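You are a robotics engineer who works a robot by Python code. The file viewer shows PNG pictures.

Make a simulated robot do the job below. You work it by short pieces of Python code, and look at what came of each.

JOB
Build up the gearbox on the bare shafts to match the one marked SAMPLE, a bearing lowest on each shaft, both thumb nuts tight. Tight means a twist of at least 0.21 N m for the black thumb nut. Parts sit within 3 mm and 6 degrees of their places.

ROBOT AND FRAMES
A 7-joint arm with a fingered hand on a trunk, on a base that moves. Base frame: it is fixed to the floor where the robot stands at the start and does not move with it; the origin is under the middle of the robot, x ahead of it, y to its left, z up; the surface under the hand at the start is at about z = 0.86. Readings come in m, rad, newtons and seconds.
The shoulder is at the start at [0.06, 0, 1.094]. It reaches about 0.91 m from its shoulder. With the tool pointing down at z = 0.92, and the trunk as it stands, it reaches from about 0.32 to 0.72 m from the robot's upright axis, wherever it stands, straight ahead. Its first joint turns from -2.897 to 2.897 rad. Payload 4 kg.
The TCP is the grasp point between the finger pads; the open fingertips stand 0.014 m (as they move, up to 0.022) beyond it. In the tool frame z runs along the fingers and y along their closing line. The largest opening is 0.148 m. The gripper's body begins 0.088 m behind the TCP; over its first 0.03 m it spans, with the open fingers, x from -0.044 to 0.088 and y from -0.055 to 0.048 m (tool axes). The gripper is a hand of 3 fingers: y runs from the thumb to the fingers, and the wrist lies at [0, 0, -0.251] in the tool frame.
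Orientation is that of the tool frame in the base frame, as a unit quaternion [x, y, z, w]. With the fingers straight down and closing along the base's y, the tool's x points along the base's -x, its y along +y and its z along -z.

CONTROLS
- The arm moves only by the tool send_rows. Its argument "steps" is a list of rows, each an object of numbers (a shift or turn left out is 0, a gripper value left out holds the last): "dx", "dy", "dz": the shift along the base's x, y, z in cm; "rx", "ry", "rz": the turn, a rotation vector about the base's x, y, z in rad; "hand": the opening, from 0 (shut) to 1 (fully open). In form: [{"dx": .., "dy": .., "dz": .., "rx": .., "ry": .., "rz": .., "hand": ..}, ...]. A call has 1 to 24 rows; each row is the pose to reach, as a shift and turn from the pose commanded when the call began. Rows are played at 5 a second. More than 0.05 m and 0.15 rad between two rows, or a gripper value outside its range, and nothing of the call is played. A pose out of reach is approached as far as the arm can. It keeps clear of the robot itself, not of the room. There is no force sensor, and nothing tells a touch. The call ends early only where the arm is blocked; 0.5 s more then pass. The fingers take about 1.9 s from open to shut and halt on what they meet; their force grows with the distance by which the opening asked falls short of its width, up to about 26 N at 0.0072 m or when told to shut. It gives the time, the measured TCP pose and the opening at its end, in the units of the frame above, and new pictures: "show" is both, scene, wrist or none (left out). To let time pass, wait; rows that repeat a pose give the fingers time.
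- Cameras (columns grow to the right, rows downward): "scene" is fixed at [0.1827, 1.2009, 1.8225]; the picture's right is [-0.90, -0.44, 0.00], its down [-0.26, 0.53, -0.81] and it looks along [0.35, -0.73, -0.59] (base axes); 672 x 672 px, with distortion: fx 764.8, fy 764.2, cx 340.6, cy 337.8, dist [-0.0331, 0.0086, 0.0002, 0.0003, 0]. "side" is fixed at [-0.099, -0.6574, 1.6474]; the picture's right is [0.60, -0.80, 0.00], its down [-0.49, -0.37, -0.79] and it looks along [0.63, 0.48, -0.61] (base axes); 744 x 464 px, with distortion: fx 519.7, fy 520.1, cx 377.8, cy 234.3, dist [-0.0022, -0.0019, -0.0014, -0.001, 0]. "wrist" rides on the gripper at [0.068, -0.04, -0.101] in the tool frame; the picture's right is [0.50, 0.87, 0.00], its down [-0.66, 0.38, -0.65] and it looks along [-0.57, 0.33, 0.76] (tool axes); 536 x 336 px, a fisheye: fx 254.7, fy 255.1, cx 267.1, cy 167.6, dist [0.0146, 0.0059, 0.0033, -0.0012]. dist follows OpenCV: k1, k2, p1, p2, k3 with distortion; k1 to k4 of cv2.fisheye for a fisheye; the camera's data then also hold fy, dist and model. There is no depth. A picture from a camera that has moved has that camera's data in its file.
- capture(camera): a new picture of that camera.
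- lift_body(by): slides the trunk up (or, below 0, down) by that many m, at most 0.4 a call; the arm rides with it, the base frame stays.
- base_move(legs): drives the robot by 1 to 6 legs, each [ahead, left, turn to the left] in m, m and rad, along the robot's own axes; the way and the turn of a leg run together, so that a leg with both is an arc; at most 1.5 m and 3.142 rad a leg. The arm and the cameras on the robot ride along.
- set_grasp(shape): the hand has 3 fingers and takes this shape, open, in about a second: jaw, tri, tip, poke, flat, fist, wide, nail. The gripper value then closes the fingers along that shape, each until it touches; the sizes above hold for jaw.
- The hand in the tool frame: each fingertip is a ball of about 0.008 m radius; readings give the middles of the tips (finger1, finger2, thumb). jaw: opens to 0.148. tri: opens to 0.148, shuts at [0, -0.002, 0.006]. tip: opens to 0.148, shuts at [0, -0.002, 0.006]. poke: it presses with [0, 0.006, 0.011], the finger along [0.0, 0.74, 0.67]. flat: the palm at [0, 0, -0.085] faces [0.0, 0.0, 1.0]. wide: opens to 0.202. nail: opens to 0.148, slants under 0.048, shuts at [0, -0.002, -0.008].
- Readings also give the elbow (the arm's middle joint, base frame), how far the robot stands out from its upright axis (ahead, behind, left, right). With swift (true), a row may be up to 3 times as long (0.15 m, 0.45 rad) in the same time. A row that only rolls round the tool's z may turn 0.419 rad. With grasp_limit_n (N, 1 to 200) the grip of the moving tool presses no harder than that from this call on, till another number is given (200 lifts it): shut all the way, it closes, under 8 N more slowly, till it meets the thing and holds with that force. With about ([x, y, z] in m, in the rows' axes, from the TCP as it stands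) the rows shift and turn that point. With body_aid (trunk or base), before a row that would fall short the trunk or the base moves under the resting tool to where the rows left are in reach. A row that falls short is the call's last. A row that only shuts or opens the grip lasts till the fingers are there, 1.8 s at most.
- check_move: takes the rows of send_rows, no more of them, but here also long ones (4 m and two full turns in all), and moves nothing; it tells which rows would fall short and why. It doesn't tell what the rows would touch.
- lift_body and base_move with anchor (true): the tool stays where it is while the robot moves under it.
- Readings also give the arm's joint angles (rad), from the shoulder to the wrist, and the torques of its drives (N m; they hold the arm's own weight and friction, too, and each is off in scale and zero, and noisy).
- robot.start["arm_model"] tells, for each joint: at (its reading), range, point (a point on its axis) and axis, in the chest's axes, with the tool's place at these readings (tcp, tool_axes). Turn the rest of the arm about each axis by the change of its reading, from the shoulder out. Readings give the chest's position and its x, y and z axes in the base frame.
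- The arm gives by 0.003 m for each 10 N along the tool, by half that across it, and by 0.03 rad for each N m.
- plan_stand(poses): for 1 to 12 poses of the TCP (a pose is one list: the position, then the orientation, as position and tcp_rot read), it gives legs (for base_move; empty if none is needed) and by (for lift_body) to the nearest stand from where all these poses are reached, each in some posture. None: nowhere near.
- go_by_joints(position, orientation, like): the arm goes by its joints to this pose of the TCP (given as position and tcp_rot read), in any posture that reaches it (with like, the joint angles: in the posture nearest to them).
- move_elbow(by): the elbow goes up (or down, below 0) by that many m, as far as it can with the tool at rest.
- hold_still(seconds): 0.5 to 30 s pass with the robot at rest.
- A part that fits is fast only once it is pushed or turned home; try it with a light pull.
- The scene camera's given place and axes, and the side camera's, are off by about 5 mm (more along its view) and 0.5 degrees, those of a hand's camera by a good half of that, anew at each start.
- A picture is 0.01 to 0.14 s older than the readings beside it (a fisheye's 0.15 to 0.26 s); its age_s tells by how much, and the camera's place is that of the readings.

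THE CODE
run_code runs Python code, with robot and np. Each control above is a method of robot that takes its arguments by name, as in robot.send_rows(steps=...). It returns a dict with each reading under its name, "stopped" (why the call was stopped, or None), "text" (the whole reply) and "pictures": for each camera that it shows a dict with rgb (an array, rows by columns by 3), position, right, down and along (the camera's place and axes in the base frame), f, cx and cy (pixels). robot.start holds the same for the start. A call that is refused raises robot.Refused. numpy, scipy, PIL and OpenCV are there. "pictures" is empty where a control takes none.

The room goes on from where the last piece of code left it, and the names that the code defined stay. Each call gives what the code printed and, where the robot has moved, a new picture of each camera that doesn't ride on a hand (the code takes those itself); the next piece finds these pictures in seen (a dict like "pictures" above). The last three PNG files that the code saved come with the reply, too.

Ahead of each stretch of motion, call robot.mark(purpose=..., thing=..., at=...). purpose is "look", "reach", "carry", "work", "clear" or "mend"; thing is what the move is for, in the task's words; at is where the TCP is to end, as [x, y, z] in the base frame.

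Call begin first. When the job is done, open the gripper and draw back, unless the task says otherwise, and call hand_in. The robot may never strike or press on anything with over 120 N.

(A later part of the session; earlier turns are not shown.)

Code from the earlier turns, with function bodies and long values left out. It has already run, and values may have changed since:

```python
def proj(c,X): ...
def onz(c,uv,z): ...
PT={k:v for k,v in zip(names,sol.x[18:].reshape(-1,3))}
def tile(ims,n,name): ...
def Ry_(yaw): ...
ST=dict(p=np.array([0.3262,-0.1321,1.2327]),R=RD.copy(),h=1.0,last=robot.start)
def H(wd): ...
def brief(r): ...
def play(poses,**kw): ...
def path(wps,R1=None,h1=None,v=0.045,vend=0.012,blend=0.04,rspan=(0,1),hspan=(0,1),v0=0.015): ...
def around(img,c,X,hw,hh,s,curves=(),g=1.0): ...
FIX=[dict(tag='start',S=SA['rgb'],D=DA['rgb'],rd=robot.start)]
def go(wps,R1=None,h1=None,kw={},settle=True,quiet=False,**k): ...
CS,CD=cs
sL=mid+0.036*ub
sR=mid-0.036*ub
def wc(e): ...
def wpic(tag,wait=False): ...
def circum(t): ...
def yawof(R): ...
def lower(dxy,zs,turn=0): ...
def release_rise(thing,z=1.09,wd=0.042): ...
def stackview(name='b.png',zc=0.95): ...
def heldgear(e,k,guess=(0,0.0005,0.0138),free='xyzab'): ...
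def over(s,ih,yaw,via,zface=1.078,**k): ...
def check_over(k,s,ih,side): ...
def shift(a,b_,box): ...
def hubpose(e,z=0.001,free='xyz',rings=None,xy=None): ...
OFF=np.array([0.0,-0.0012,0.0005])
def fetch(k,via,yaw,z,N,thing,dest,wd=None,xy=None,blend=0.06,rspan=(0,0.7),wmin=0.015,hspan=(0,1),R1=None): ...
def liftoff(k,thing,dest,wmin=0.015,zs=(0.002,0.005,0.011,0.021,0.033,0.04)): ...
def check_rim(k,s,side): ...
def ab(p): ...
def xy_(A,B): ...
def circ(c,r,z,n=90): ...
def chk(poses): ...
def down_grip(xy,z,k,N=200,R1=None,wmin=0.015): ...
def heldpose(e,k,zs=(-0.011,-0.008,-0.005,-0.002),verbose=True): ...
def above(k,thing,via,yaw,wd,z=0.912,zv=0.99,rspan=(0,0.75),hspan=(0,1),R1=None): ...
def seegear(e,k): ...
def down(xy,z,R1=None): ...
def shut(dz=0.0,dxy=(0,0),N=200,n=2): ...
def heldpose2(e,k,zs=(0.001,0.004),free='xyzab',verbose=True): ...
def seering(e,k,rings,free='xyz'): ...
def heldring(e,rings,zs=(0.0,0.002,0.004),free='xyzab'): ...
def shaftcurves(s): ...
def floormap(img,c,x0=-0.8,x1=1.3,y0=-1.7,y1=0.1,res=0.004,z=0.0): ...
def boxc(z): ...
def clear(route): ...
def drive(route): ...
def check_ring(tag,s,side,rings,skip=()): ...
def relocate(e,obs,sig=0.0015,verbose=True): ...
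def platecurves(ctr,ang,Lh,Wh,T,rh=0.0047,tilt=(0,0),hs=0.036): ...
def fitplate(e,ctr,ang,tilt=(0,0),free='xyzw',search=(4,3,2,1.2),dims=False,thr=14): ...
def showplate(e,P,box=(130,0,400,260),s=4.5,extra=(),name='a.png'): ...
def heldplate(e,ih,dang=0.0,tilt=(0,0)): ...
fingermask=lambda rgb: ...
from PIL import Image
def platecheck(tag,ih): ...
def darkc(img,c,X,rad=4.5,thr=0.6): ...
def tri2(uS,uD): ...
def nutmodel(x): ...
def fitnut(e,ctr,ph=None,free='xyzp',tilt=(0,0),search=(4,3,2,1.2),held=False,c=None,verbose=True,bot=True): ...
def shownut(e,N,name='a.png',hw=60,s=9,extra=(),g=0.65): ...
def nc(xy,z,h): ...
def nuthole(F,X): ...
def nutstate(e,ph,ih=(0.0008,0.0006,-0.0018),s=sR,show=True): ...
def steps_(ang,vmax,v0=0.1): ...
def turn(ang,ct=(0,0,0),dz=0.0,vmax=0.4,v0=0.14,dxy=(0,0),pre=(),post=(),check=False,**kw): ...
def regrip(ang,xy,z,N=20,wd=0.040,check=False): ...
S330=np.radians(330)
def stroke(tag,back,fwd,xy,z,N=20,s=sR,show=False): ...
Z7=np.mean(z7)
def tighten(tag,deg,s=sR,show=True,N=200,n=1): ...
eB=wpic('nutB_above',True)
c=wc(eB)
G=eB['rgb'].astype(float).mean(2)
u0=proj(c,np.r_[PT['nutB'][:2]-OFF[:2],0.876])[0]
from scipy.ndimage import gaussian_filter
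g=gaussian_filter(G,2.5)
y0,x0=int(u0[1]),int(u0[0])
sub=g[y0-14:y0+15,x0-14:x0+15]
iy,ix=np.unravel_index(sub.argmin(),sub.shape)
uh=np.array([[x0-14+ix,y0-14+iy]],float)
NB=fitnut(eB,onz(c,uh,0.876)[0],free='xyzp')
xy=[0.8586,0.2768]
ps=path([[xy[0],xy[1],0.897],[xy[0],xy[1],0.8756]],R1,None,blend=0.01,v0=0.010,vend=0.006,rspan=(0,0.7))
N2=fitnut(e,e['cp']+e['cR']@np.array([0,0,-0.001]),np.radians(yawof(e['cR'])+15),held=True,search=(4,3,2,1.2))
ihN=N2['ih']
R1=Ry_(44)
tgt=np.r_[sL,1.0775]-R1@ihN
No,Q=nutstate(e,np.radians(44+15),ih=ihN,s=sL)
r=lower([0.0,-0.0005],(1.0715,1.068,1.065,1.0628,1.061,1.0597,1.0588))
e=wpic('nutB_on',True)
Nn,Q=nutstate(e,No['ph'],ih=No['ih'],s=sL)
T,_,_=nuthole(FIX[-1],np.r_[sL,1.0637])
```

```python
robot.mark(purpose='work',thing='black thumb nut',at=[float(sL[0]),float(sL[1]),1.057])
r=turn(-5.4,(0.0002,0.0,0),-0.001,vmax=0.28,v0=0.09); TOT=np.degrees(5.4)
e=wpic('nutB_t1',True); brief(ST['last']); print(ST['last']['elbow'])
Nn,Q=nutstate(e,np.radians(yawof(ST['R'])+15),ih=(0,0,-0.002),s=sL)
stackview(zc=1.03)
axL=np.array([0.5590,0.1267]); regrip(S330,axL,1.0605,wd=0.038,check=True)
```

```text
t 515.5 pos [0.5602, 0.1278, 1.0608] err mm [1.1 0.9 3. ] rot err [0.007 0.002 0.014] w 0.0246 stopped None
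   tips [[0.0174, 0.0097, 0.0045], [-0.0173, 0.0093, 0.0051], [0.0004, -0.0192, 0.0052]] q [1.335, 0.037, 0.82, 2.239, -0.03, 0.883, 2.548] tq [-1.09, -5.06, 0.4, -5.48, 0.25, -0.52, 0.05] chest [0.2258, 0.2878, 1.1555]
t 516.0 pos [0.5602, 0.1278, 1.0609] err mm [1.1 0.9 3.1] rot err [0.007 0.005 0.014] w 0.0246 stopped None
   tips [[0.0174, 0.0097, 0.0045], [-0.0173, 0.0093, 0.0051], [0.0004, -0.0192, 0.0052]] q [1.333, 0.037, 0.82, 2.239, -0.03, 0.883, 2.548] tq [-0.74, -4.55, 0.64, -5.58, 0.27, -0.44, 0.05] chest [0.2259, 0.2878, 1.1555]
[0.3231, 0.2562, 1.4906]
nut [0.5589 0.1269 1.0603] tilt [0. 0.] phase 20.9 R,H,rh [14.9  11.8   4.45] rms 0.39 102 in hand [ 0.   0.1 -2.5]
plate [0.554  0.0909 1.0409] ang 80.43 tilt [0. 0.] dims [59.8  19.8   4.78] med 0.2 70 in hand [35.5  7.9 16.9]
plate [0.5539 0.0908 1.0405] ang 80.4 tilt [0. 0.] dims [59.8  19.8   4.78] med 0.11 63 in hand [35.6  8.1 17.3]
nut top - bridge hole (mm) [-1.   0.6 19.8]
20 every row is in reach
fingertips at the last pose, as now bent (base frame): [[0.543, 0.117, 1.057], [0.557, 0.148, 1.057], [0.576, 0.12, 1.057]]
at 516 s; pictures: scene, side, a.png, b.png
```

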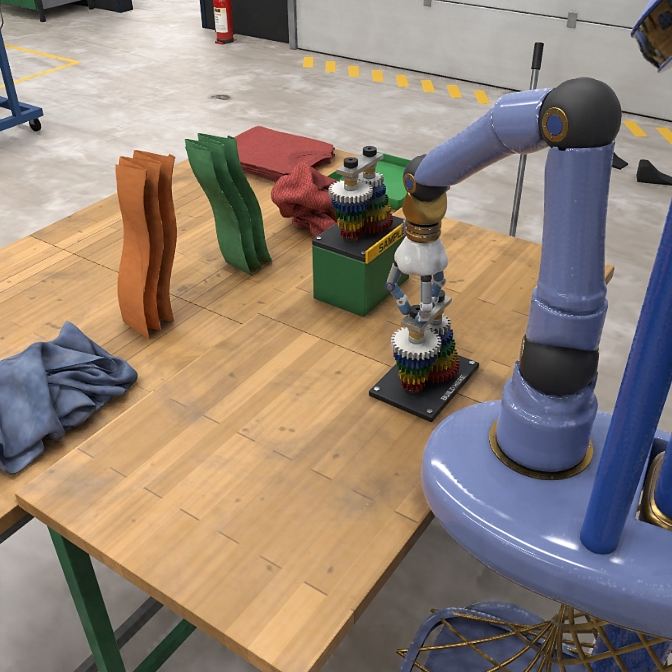

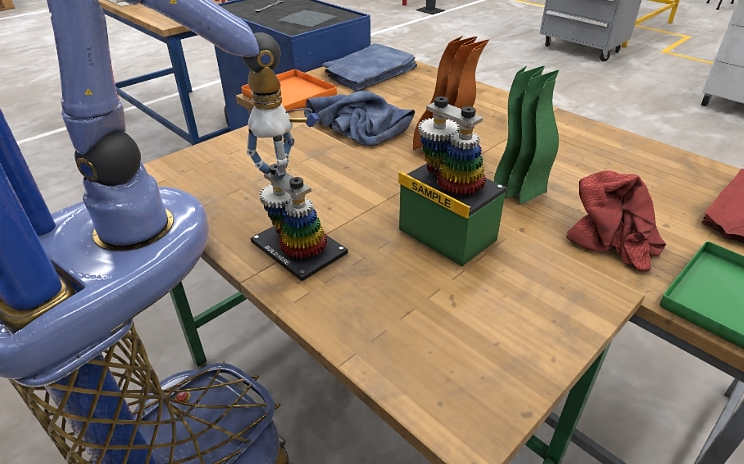

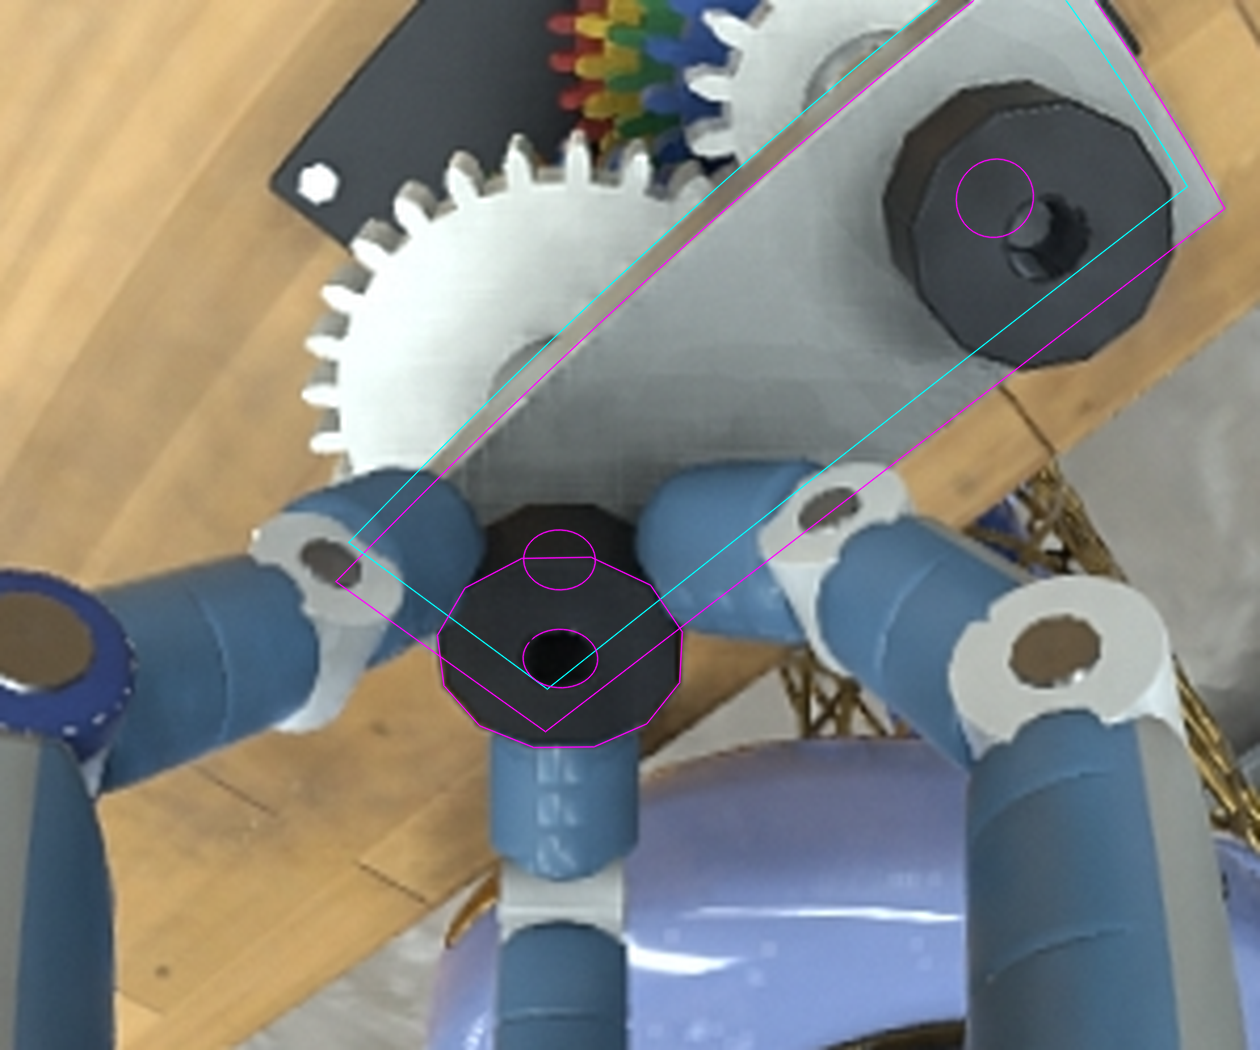

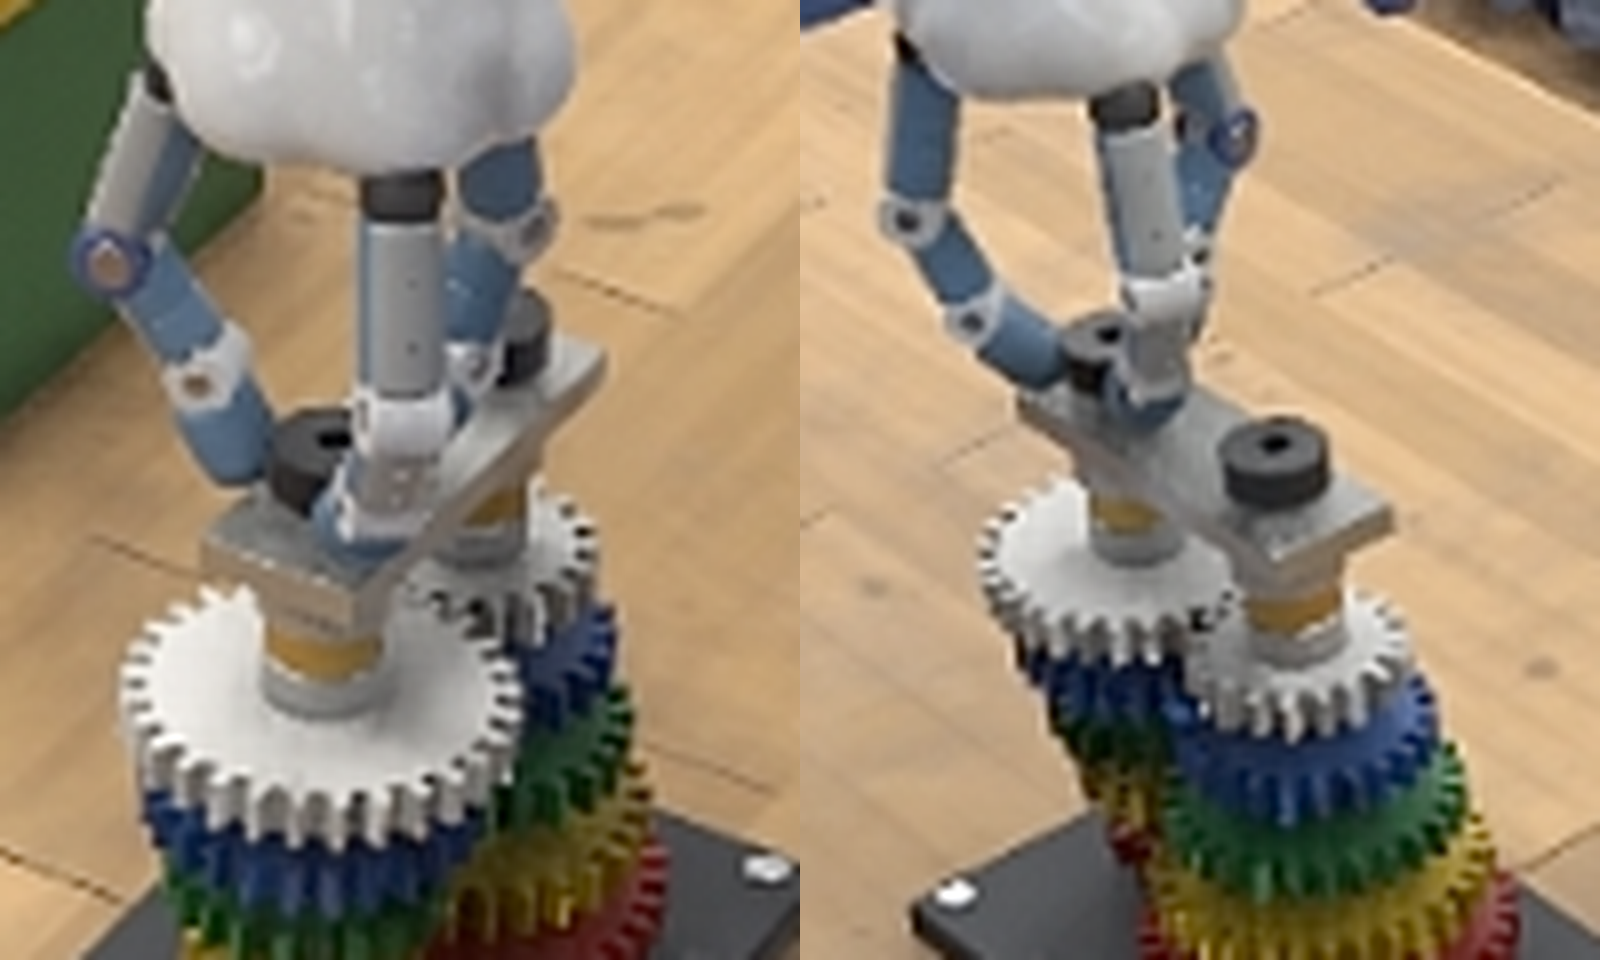

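```python
NR=fitnut(e,np.r_[sR,1.057],None,search=(4,3,2,1.2)); PH_R=NR['ph']
def stroke2(tag,back,fwd,xy,z,N=20,s=sL):
    global TOT
    r=regrip(np.radians(back),xy,z,N=N,wd=0.038)
    if not 0.02<r['gripper_width']<0.031: raise RuntimeError('grip?')
    eg=wpic(tag+'g')
    r=turn(-np.radians(fwd),(0,0,0),-0.00125*fwd/360,vmax=0.40,v0=0.16); TOT+=fwd
    Ng=fitnut(eg,eg['cp']+eg['cR']@np.array([0,0,-0.002]),np.radians(yawof(eg['cR'])+15),held=True,search=(3,2,1.5,1.2))
    print('TOT',TOT,'TORQUE7',r['joint torques'][6]-Z7); return r
for tag,b,f,z in (('nutB_t2',300,318,1.0603),('nutB_t3',330,330,1.0593),('nutB_t4',330,330,1.0582)):
    r=stroke2(tag,b,f,axL,z)
    if abs(r['joint torques'][6]-Z7)>0.12: break
e=wpic('nutB_t4',True); brief(ST['last'])
Nn,Q=nutstate(e,np.radians(yawof(ST['R'])+15),ih=(0,0,-0.002),s=sL)
NR=fitnut(e,np.r_[sR,1.057],None,search=(4,3,2,1.2))
stackview(zc=1.03)
```

```text
nut [0.5482 0.0553 1.0575] tilt [0. 0.] phase 5.5 R,H,rh [14.9  11.8   4.45] rms 0.3 131 in hand [70.5 16.6  0.3]
t 521.5 pos [0.5587, 0.1275, 1.0614] err mm [-0.3  0.8  1.1] rot err [0.006 0.002 0.01 ] w 0.0265 stopped None
   tips [[0.0174, 0.0097, 0.0045], [-0.0173, 0.0093, 0.0051], [0.0009, -0.0202, 0.0044]] q [1.482, 0.037, 0.967, 2.239, -0.031, 0.885, -2.681] tq [-0.46, -4.98, 0.37, -6.34, -0.01, -0.1, 0.06] chest [0.2263, 0.2878, 1.1555]
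t 525.2 pos [0.5595, 0.1271, 1.061] err mm [0.5 0.4 1.8] rot err [0.005 0.007 0.01 ] w 0.026 stopped None
   tips [[0.0174, 0.0097, 0.0045], [-0.0173, 0.0093, 0.0051], [-0.0002, -0.0189, 0.0045]] q [1.101, 0.028, 0.581, 2.239, -0.017, 0.883, 2.854] tq [-0.59, -7.02, 0.25, -6.38, -0.08, -0.22, 0.07] chest [0.2264, 0.2877, 1.1555]
nut [0.5588 0.1265 1.0621] tilt [0. 0.] phase 21.6 R,H,rh [14.9  11.8   4.45] rms 0.34 105 in hand [ 0.3 -0.  -1.8]
TOT 627.3972093706445 TORQUE7 0.02102564102564102
t 530.9 pos [0.5599, 0.1273, 1.0606] err mm [0.9 0.6 1.3] rot err [ 0.007 -0.001  0.007] w 0.0266 stopped None
   tips [[0.0179, 0.0098, 0.005], [-0.0173, 0.0093, 0.0051], [-0.0002, -0.0189, 0.0045]] q [0.998, 0.028, 0.475, 2.241, -0.009, 0.881, -2.913] tq [-0.19, -7.46, 0.05, -6.51, -0.05, -0.02, 0.04] chest [0.2264, 0.2878, 1.1555]
t 534.9 pos [0.5604, 0.1289, 1.0601] err mm [1.4 2.2 1.9] rot err [0.    0.003 0.008] w 0.026 stopped None
   tips [[0.0169, 0.0103, 0.0047], [-0.0173, 0.0093, 0.0051], [-0.0002, -0.0189, 0.0045]] q [0.761, 0.026, 0.237, 2.244, -0.007, 0.876, 2.845] tq [0.85, -8.4, -0.75, -6.06, -0.3, 0.23, 0.06] chest [0.2266, 0.2879, 1.1555]
nut [0.5583 0.1264 1.0615] tilt [0. 0.] phase 3.5 R,H,rh [14.9  11.8   4.45] rms 0.32 102 in hand [ 0.7  0.2 -2.2]
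TOT 957.3972093706445 TORQUE7 0.011025641025641013
t 540.2 pos [0.5591, 0.1273, 1.0601] err mm [0.1 0.6 1.9] rot err [0.007 0.003 0.007] w 0.0247 stopped None
   tips [[0.0177, 0.01, 0.0064], [-0.0173, 0.0093, 0.0051], [-0.0002, -0.0189, 0.0045]] q [0.717, 0.028, 0.19, 2.239, 0.0, 0.883, -2.923] tq [-0.38, -7.41, 0.07, -5.58, 0.04, -0.01, 0.06] chest [0.2263, 0.2877, 1.1555]
t 543.9 pos [0.5596, 0.1273, 1.0585] err mm [0.6 0.6 1.4] rot err [0.006 0.002 0.008] w 0.0242 stopped None
   tips [[0.0177, 0.01, 0.0064], [-0.0173, 0.0093, 0.0051], [-0.0008, -0.0189, 0.0056]] q [0.538, 0.026, 0.009, 2.244, 0.003, 0.874, 2.833] tq [-0.27, -7.91, 0.04, -6.7, -0.19, 0.11, 0.02] chest [0.2264, 0.2878, 1.1554]
nut [0.5589 0.1269 1.0589] tilt [0. 0.] phase 3.2 R,H,rh [14.9  11.8   4.45] rms 0.36 100 in hand [-0.1  0.3 -0.7]
TOT 1287.3972093706445 TORQUE7 -0.028974358974358985
t 544.4 pos [0.5596, 0.1273, 1.0587] err mm [0.6 0.6 1.6] rot err [0.004 0.001 0.014] w 0.0242 stopped None
   tips [[0.0177, 0.01, 0.0064], [-0.0173, 0.0093, 0.0051], [-0.0008, -0.0189, 0.0056]] q [0.538, 0.026, 0.009, 2.243, 0.003, 0.876, 2.831] tq [-0.32, -7.68, -0.13, -6.14, -0.05, 0.02, 0.0] chest [0.2264, 0.2878, 1.1555]
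nut [0.5587 0.1269 1.0581] tilt [0. 0.] phase 2.1 R,H,rh [14.9  11.8   4.45] rms 0.34 104 in hand [-0.1  0.4 -1. ]
plate [0.5536 0.0916 1.0409] ang 80.67 tilt [0. 0.] dims [59.8  19.8   4.78] med 0.25 57 in hand [35.4 -2.9 16.1]
plate [0.5536 0.0919 1.0406] ang 80.56 tilt [0. 0.] dims [59.8  19.8   4.78] med 0.1 43 in hand [35.1 -2.9 16.5]
nut top - bridge hole (mm) [-0.9 -0.5 17.5]
nut [0.548  0.0553 1.0587] tilt [0. 0.] phase 5.4 R,H,rh [14.9  11.8   4.45] rms 0.39 108 in hand [72.  -5.8 -1.7]
at 544 s; pictures: scene, side, a.png, b.png
```

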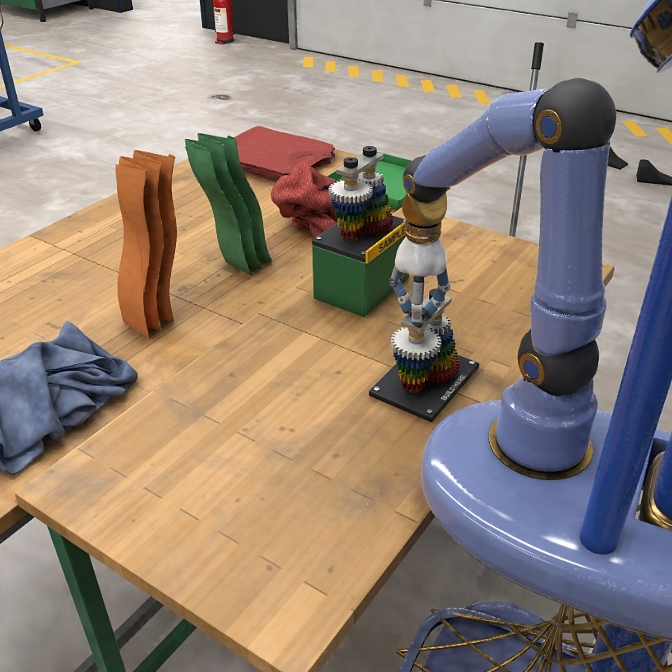

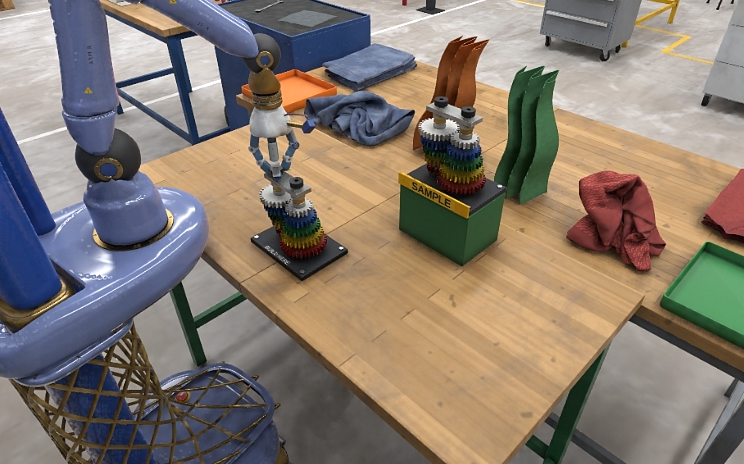

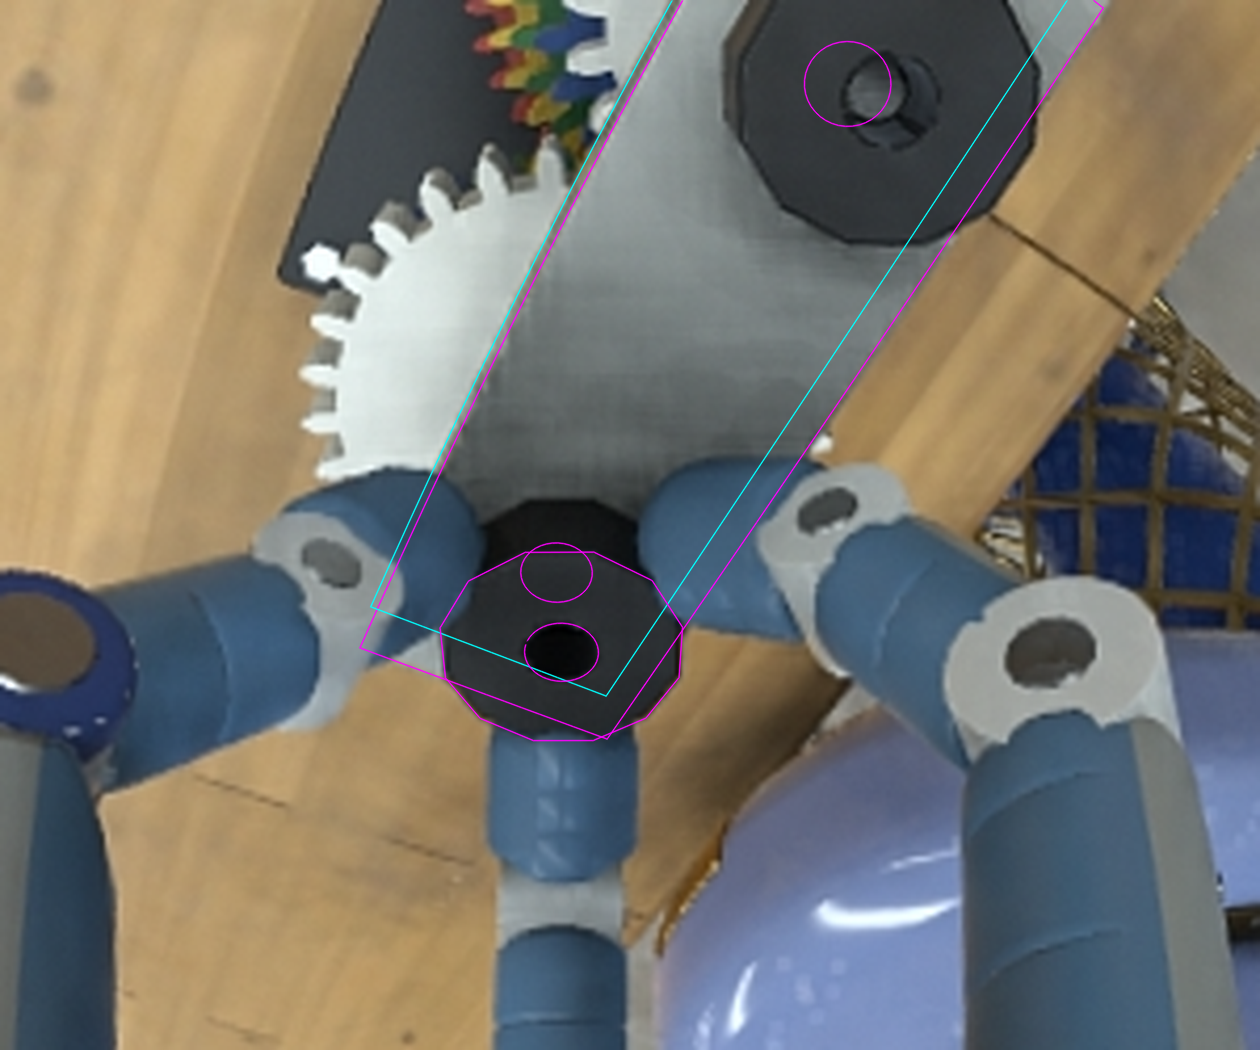

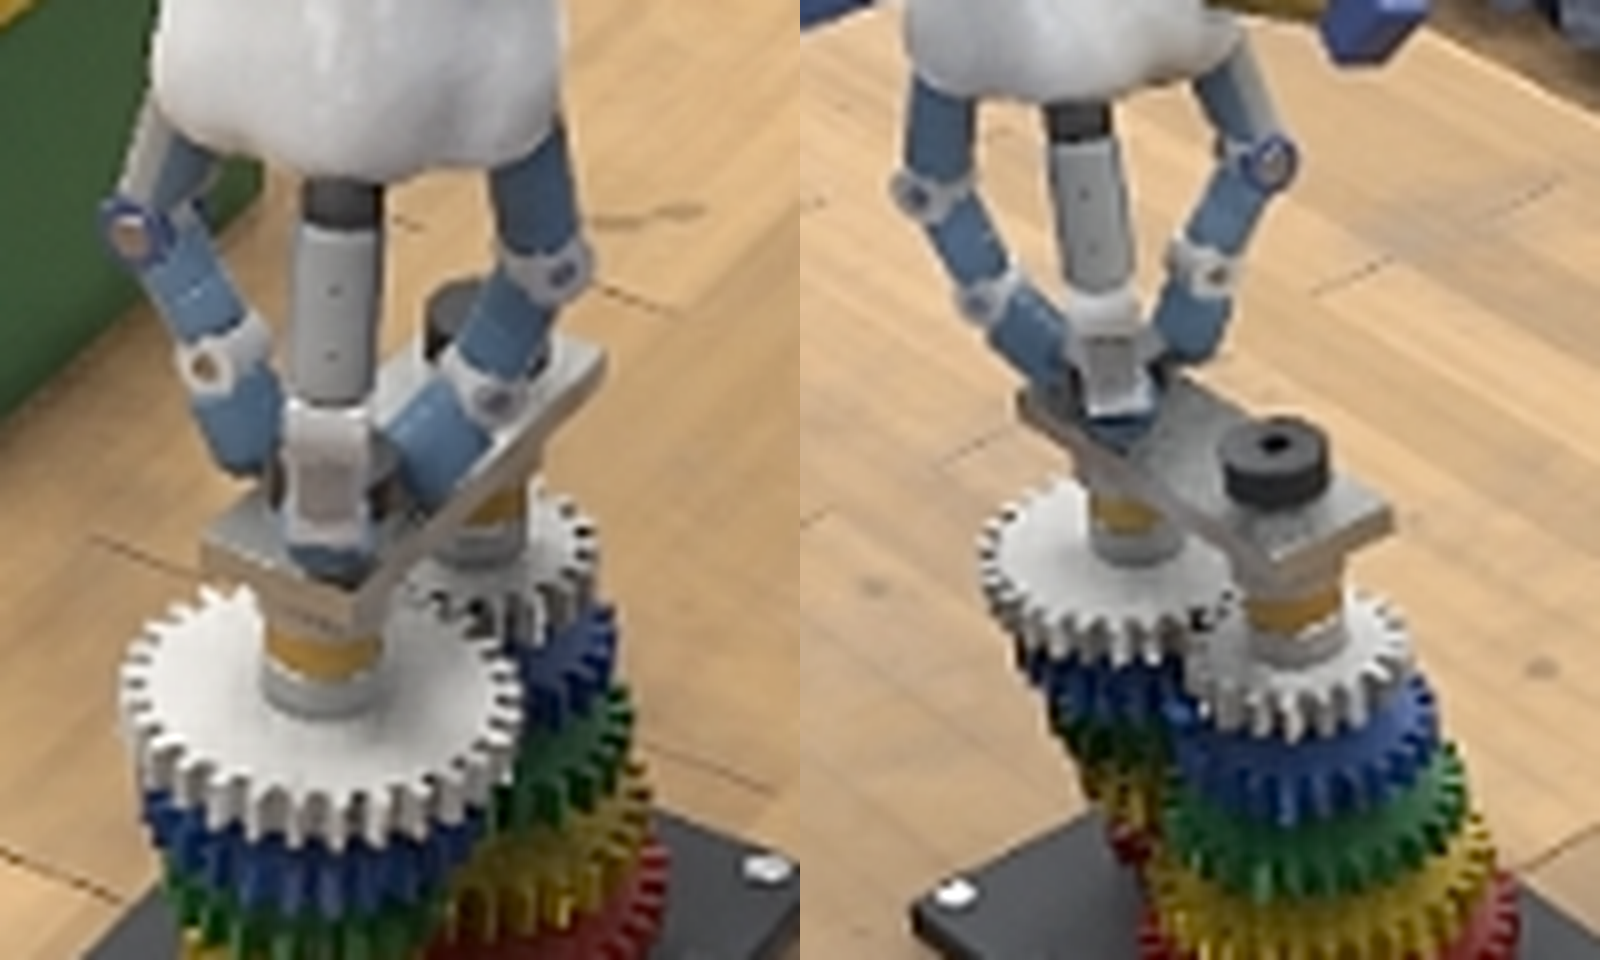

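```python
r=regrip(S330,axL,1.0573,N=200,wd=0.038)
if not 0.02<r['gripper_width']<0.031: raise RuntimeError('grip?')
used=0; a=165; hist=[]
while True:
    r=turn(-np.radians(a),(0,0,0),-0.00125*a/360 if a>60 else 0.0,vmax=0.40 if a>60 else 0.2,v0=0.16 if a>60 else 0.15); TOT+=a; used+=a
    tq=r['joint torques'][6]-Z7; hist.append((round(TOT),round(tq,2))); print('TOT',TOT,'TORQUE',tq)
    if tq>0.33 or used>=329: break
    a=min(38 if tq<0.08 else max(8,(0.42-tq)/0.009),330-used)
e=wpic('nutB_t5',True); brief(ST['last']); print(hist,ST['last']['joint torques'][6]-Z7)
Nn=fitnut(e,e['cp']+e['cR']@np.array([0,0,-0.001]),None,held=True,search=(3,2,1.5,1.2)); print('lag',round((np.degrees(Nn['ph'])-yawof(e['cR'])-15)%30,1))
shownut(e,Nn,hw=70,s=8,g=0.55)
stackview(zc=1.03)
```

```text
t 549.8 pos [0.5601, 0.1272, 1.0575] err mm [1.1 0.5 0.2] rot err [0.01  0.007 0.012] w 0.0252 stopped None
   tips [[0.0172, 0.0101, 0.0053], [-0.0153, 0.0098, 0.0053], [-0.0001, -0.0183, 0.0053]] q [0.55, 0.031, 0.021, 2.241, 0.005, 0.878, -2.929] tq [-0.23, -7.86, -0.06, -5.95, -0.07, 0.37, 0.09] chest [0.2266, 0.2877, 1.1554]
t 552.0 pos [0.5584, 0.1281, 1.058] err mm [-0.6  1.4  1.3] rot err [-0.004 -0.     0.007] w 0.0253 stopped None
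   tips [[0.0172, 0.0101, 0.0053], [-0.0169, 0.0103, 0.0044], [0.0002, -0.0192, 0.0053]] q [0.475, 0.023, -0.049, 2.255, -0.003, 0.862, -0.035] tq [-0.72, -8.76, 0.51, -7.2, 0.36, -0.44, 0.07] chest [0.2262, 0.2875, 1.1555]
TOT 1452.3972093706445 TORQUE 0.02102564102564102
t 553.2 pos [0.5583, 0.1283, 1.0579] err mm [-0.7  1.6  1.2] rot err [-0.007  0.003  0.011] w 0.0253 stopped None
   tips [[0.0168, 0.0091, 0.0057], [-0.0161, 0.0107, 0.0053], [0.0002, -0.0192, 0.0053]] q [0.456, 0.024, -0.063, 2.253, -0.012, 0.862, 0.634] tq [-0.94, -8.51, 0.49, -8.42, 0.46, -0.89, 0.2] chest [0.2258, 0.2879, 1.1555]
TOT 1490.3972093706445 TORQUE 0.15102564102564103
t 554.2 pos [0.5583, 0.1284, 1.0568] err mm [-0.7  1.7  0.1] rot err [0.002 0.004 0.016] w 0.0252 stopped None
   tips [[0.0207, 0.0065, 0.0048], [-0.0141, 0.0123, 0.0047], [0.0002, -0.0192, 0.0053]] q [0.447, 0.026, -0.08, 2.251, 0.0, 0.869, 1.136] tq [-0.25, -9.07, 0.15, -8.63, 0.42, -1.29, 0.34] chest [0.2258, 0.288, 1.1555]
TOT 1520.2832492566845 TORQUE 0.29102564102564105
t 555.3 pos [0.5586, 0.1287, 1.0568] err mm [-0.4  2.   0.1] rot err [0.001 0.008 0.02 ] w 0.0253 stopped None
   tips [[0.0185, 0.0081, 0.0047], [-0.0141, 0.0123, 0.0047], [0.0002, -0.0192, 0.0053]] q [0.44, 0.028, -0.084, 2.25, -0.002, 0.873, 1.384] tq [-0.59, -8.12, -0.1, -8.65, 0.47, -1.01, 0.59] chest [0.226, 0.2879, 1.1555]
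TOT 1534.6137335871688 TORQUE 0.541025641025641
t 555.8 pos [0.5587, 0.1286, 1.0568] err mm [-0.3  1.9  0.1] rot err [0.001 0.008 0.02 ] w 0.0253 stopped None
   tips [[0.0185, 0.0081, 0.0047], [-0.0145, 0.0104, 0.0054], [0.0002, -0.0192, 0.0053]] q [0.438, 0.028, -0.084, 2.25, -0.002, 0.873, 1.384] tq [0.08, -8.37, -0.33, -8.19, 0.45, -0.93, 0.57] chest [0.226, 0.2879, 1.1555]
[(1452, np.float64(0.02)), (1490, np.float64(0.15)), (1520, np.float64(0.29)), (1535, np.float64(0.54))] 0.521025641025641
nut [0.5602 0.1258 1.0587] tilt [0. 0.] phase 8.8 R,H,rh [14.9  11.8   4.45] rms 0.35 98 in hand [ 1.4  0.5 -2. ]
lag 14.4
at 556 s; pictures: scene, side, a.png, b.png
```

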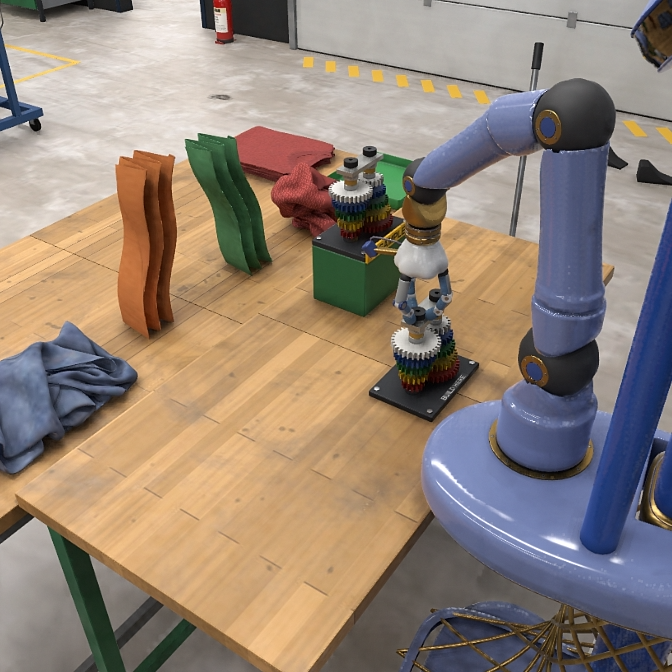

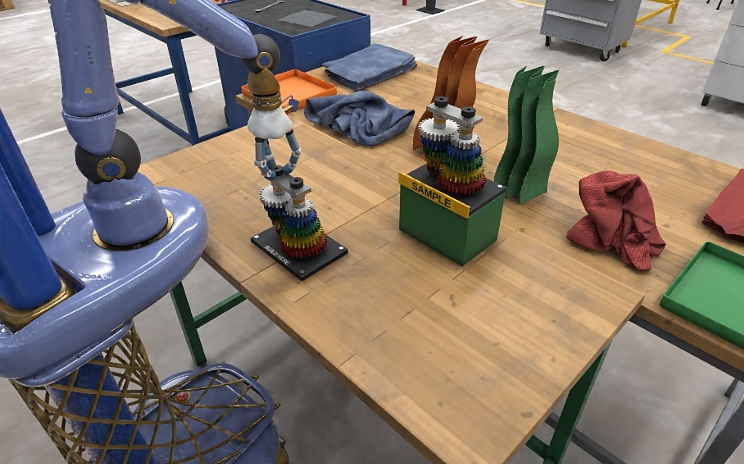

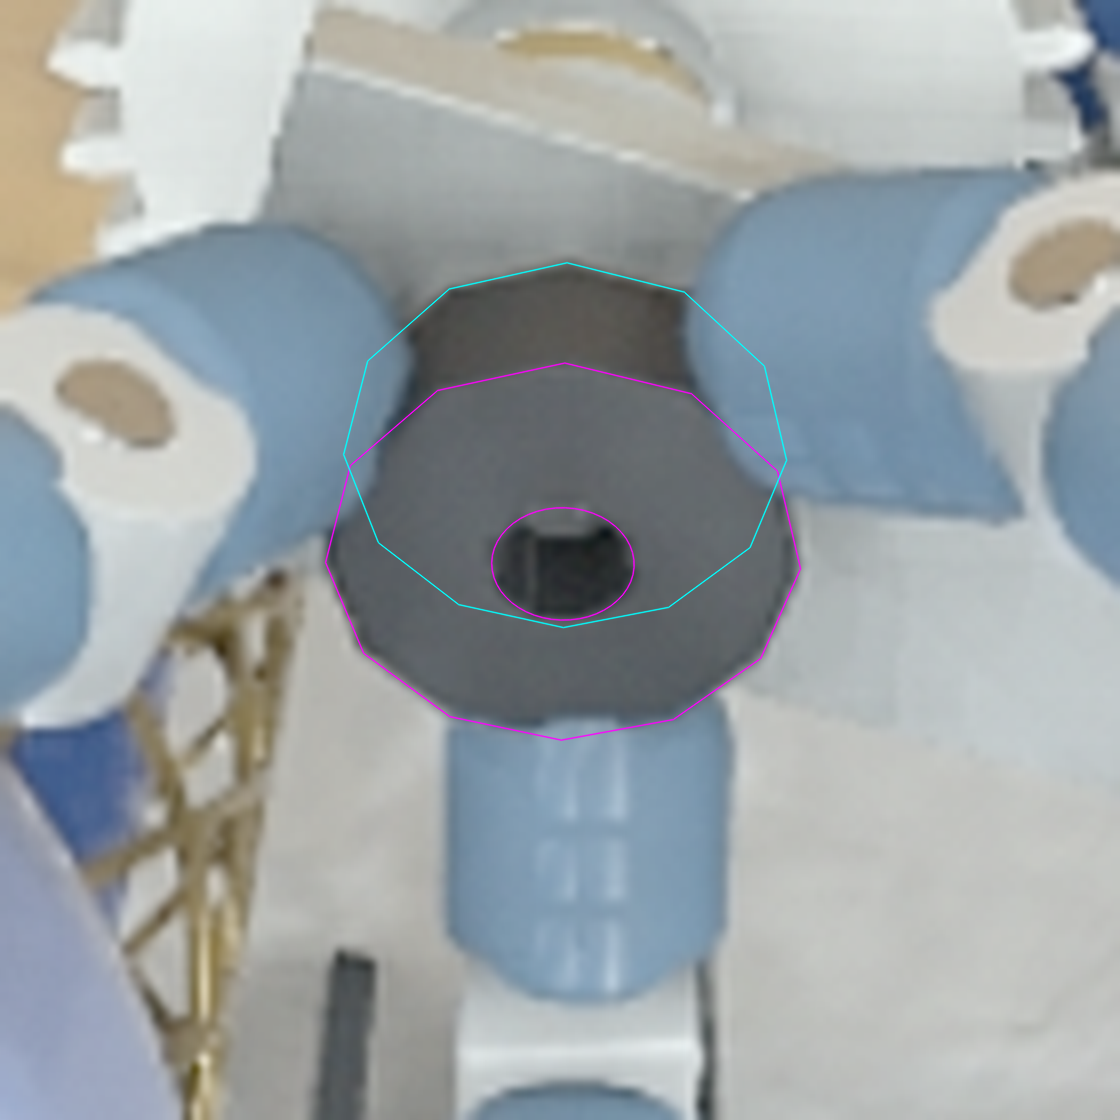

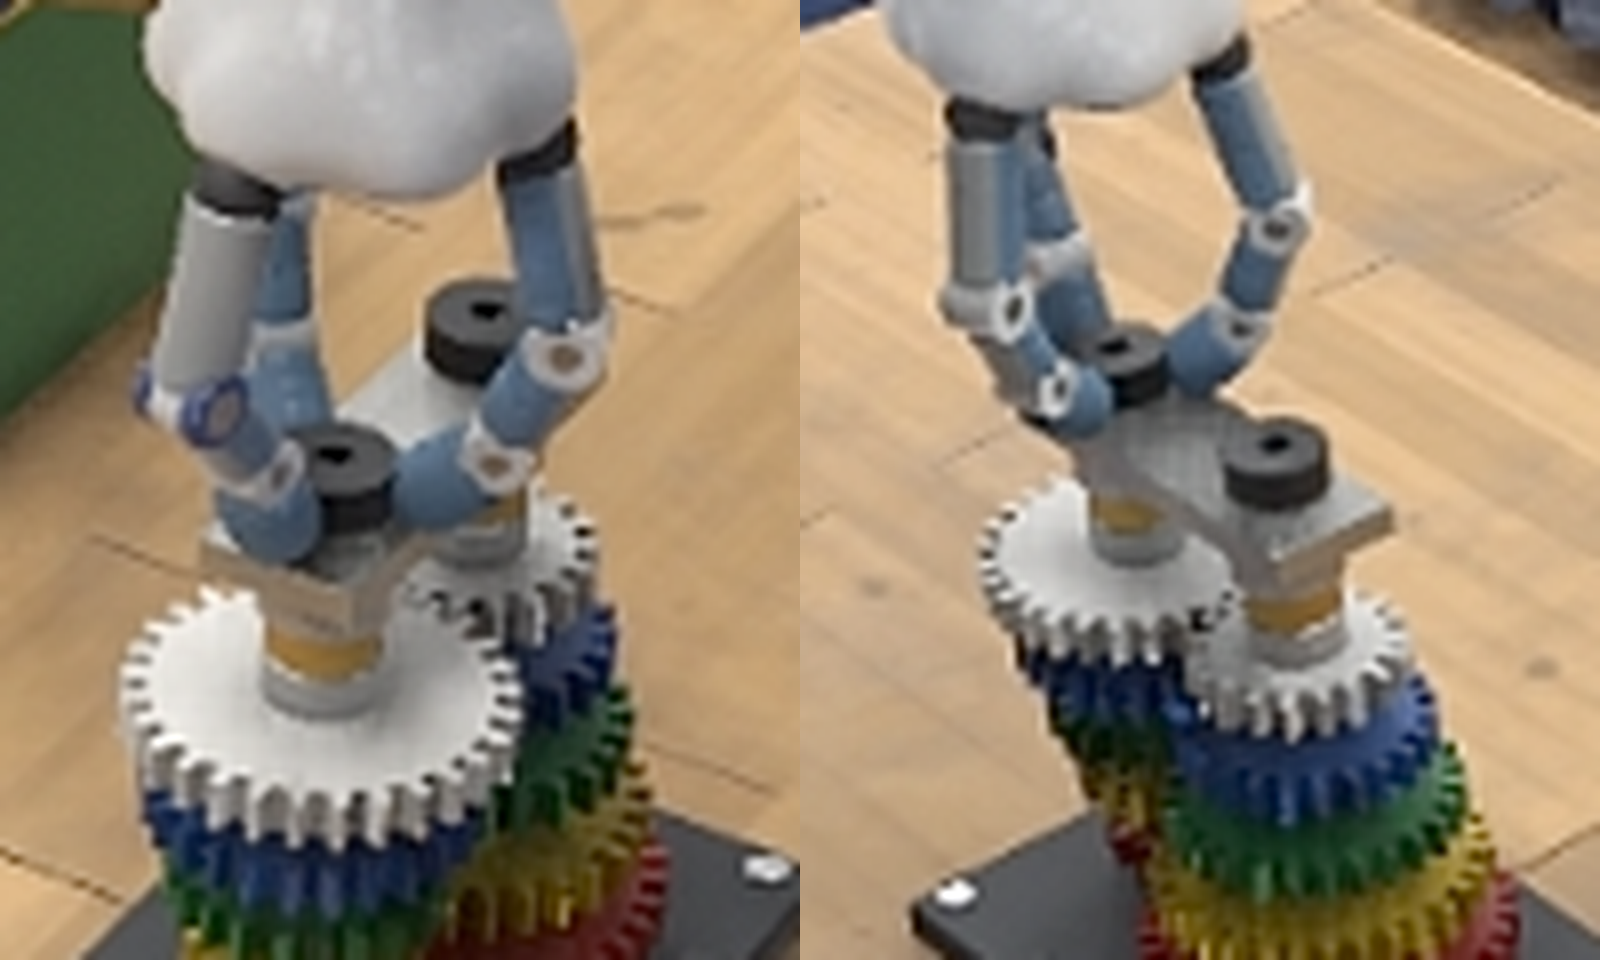

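```python
PH_L=Nn['ph']
release_rise('black thumb nut',z=1.10,wd=0.046)
eF=wpic('nutB_rel')
robot.mark(purpose='clear',thing='gearbox',at=[0.68,0.30,1.15])
go([[0.575,0.15,1.135],[0.68,0.30,1.15]],None,1.0,v=0.04,v0=0.02,vend=0.012,blend=0.05,hspan=(0.1,1),settle=True)
s_=robot.capture(camera='scene')['pictures']['scene']['rgb']; d_=robot.capture(camera='side')['pictures']['side']['rgb']
FIX.append(dict(tag='final',S=s_,D=d_,rd=ST['last']))
for nm,X in (('L',np.r_[sL,1.058]),('R',np.r_[sR,1.058]),('smpL',PT['smpL']),('smpR',PT['smpR'])):
    try: print(nm,nuthole(FIX[-1],X)[0])
    except Exception as ex: print(nm,ex)
Xb=np.r_[(sL+sR)/2,0.965]; Xs=(PT['smpL']+PT['smpR'])/2-[0,0,0.093]
tile([around(s_,CS,Xb,50,68,7,g=0.8),around(s_,CS,Xs,50,68,7,g=0.8)],2,'a.png')
tile([around(d_,CD,Xb,50,62,7,g=0.8),around(d_,CD,Xs,50,62,7,g=0.8)],2,'b.png')
Image.fromarray(eF['rgb']).resize((1340,840),Image.LANCZOS).save('c.png')
```

```text
t 560.3 pos [0.6816, 0.3008, 1.1521] err mm [1.6 0.8 2.1] rot err [-0.005  0.005  0.01 ] w 0.1473 stopped None
   tips [[0.0713, 0.0409, 0.0059], [-0.071, 0.0415, 0.0059], [-0.0003, -0.0818, 0.0059]] q [0.138, 0.133, 0.197, 1.801, -0.031, 1.218, 1.986] tq [-0.72, -9.33, 0.38, -7.31, 0.01, -0.1, 0.08] chest [0.2264, 0.2879, 1.1555]
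L (array([0.5588, 0.1262, 1.0586]), np.float64(0.13104687756077377), np.float64(0.10540024380507423))
R (array([0.5488, 0.0549, 1.0588]), np.float64(0.17322216578893818), np.float64(0.14954430587000672))
code172:11: RuntimeWarning: invalid value encountered in divide
  bg=np.median(G[(d>rad)&(d<rad+1.5)]); w=np.clip(bg*0.9-G,0,None)*(d<=rad); u=np.array([(w*xx).sum(),(w*yy).sum()])/w.sum()
smpL cannot convert float NaN to integer
smpR cannot convert float NaN to integer
at 560 s; pictures: scene, side, a.png, b.png, c.png
```

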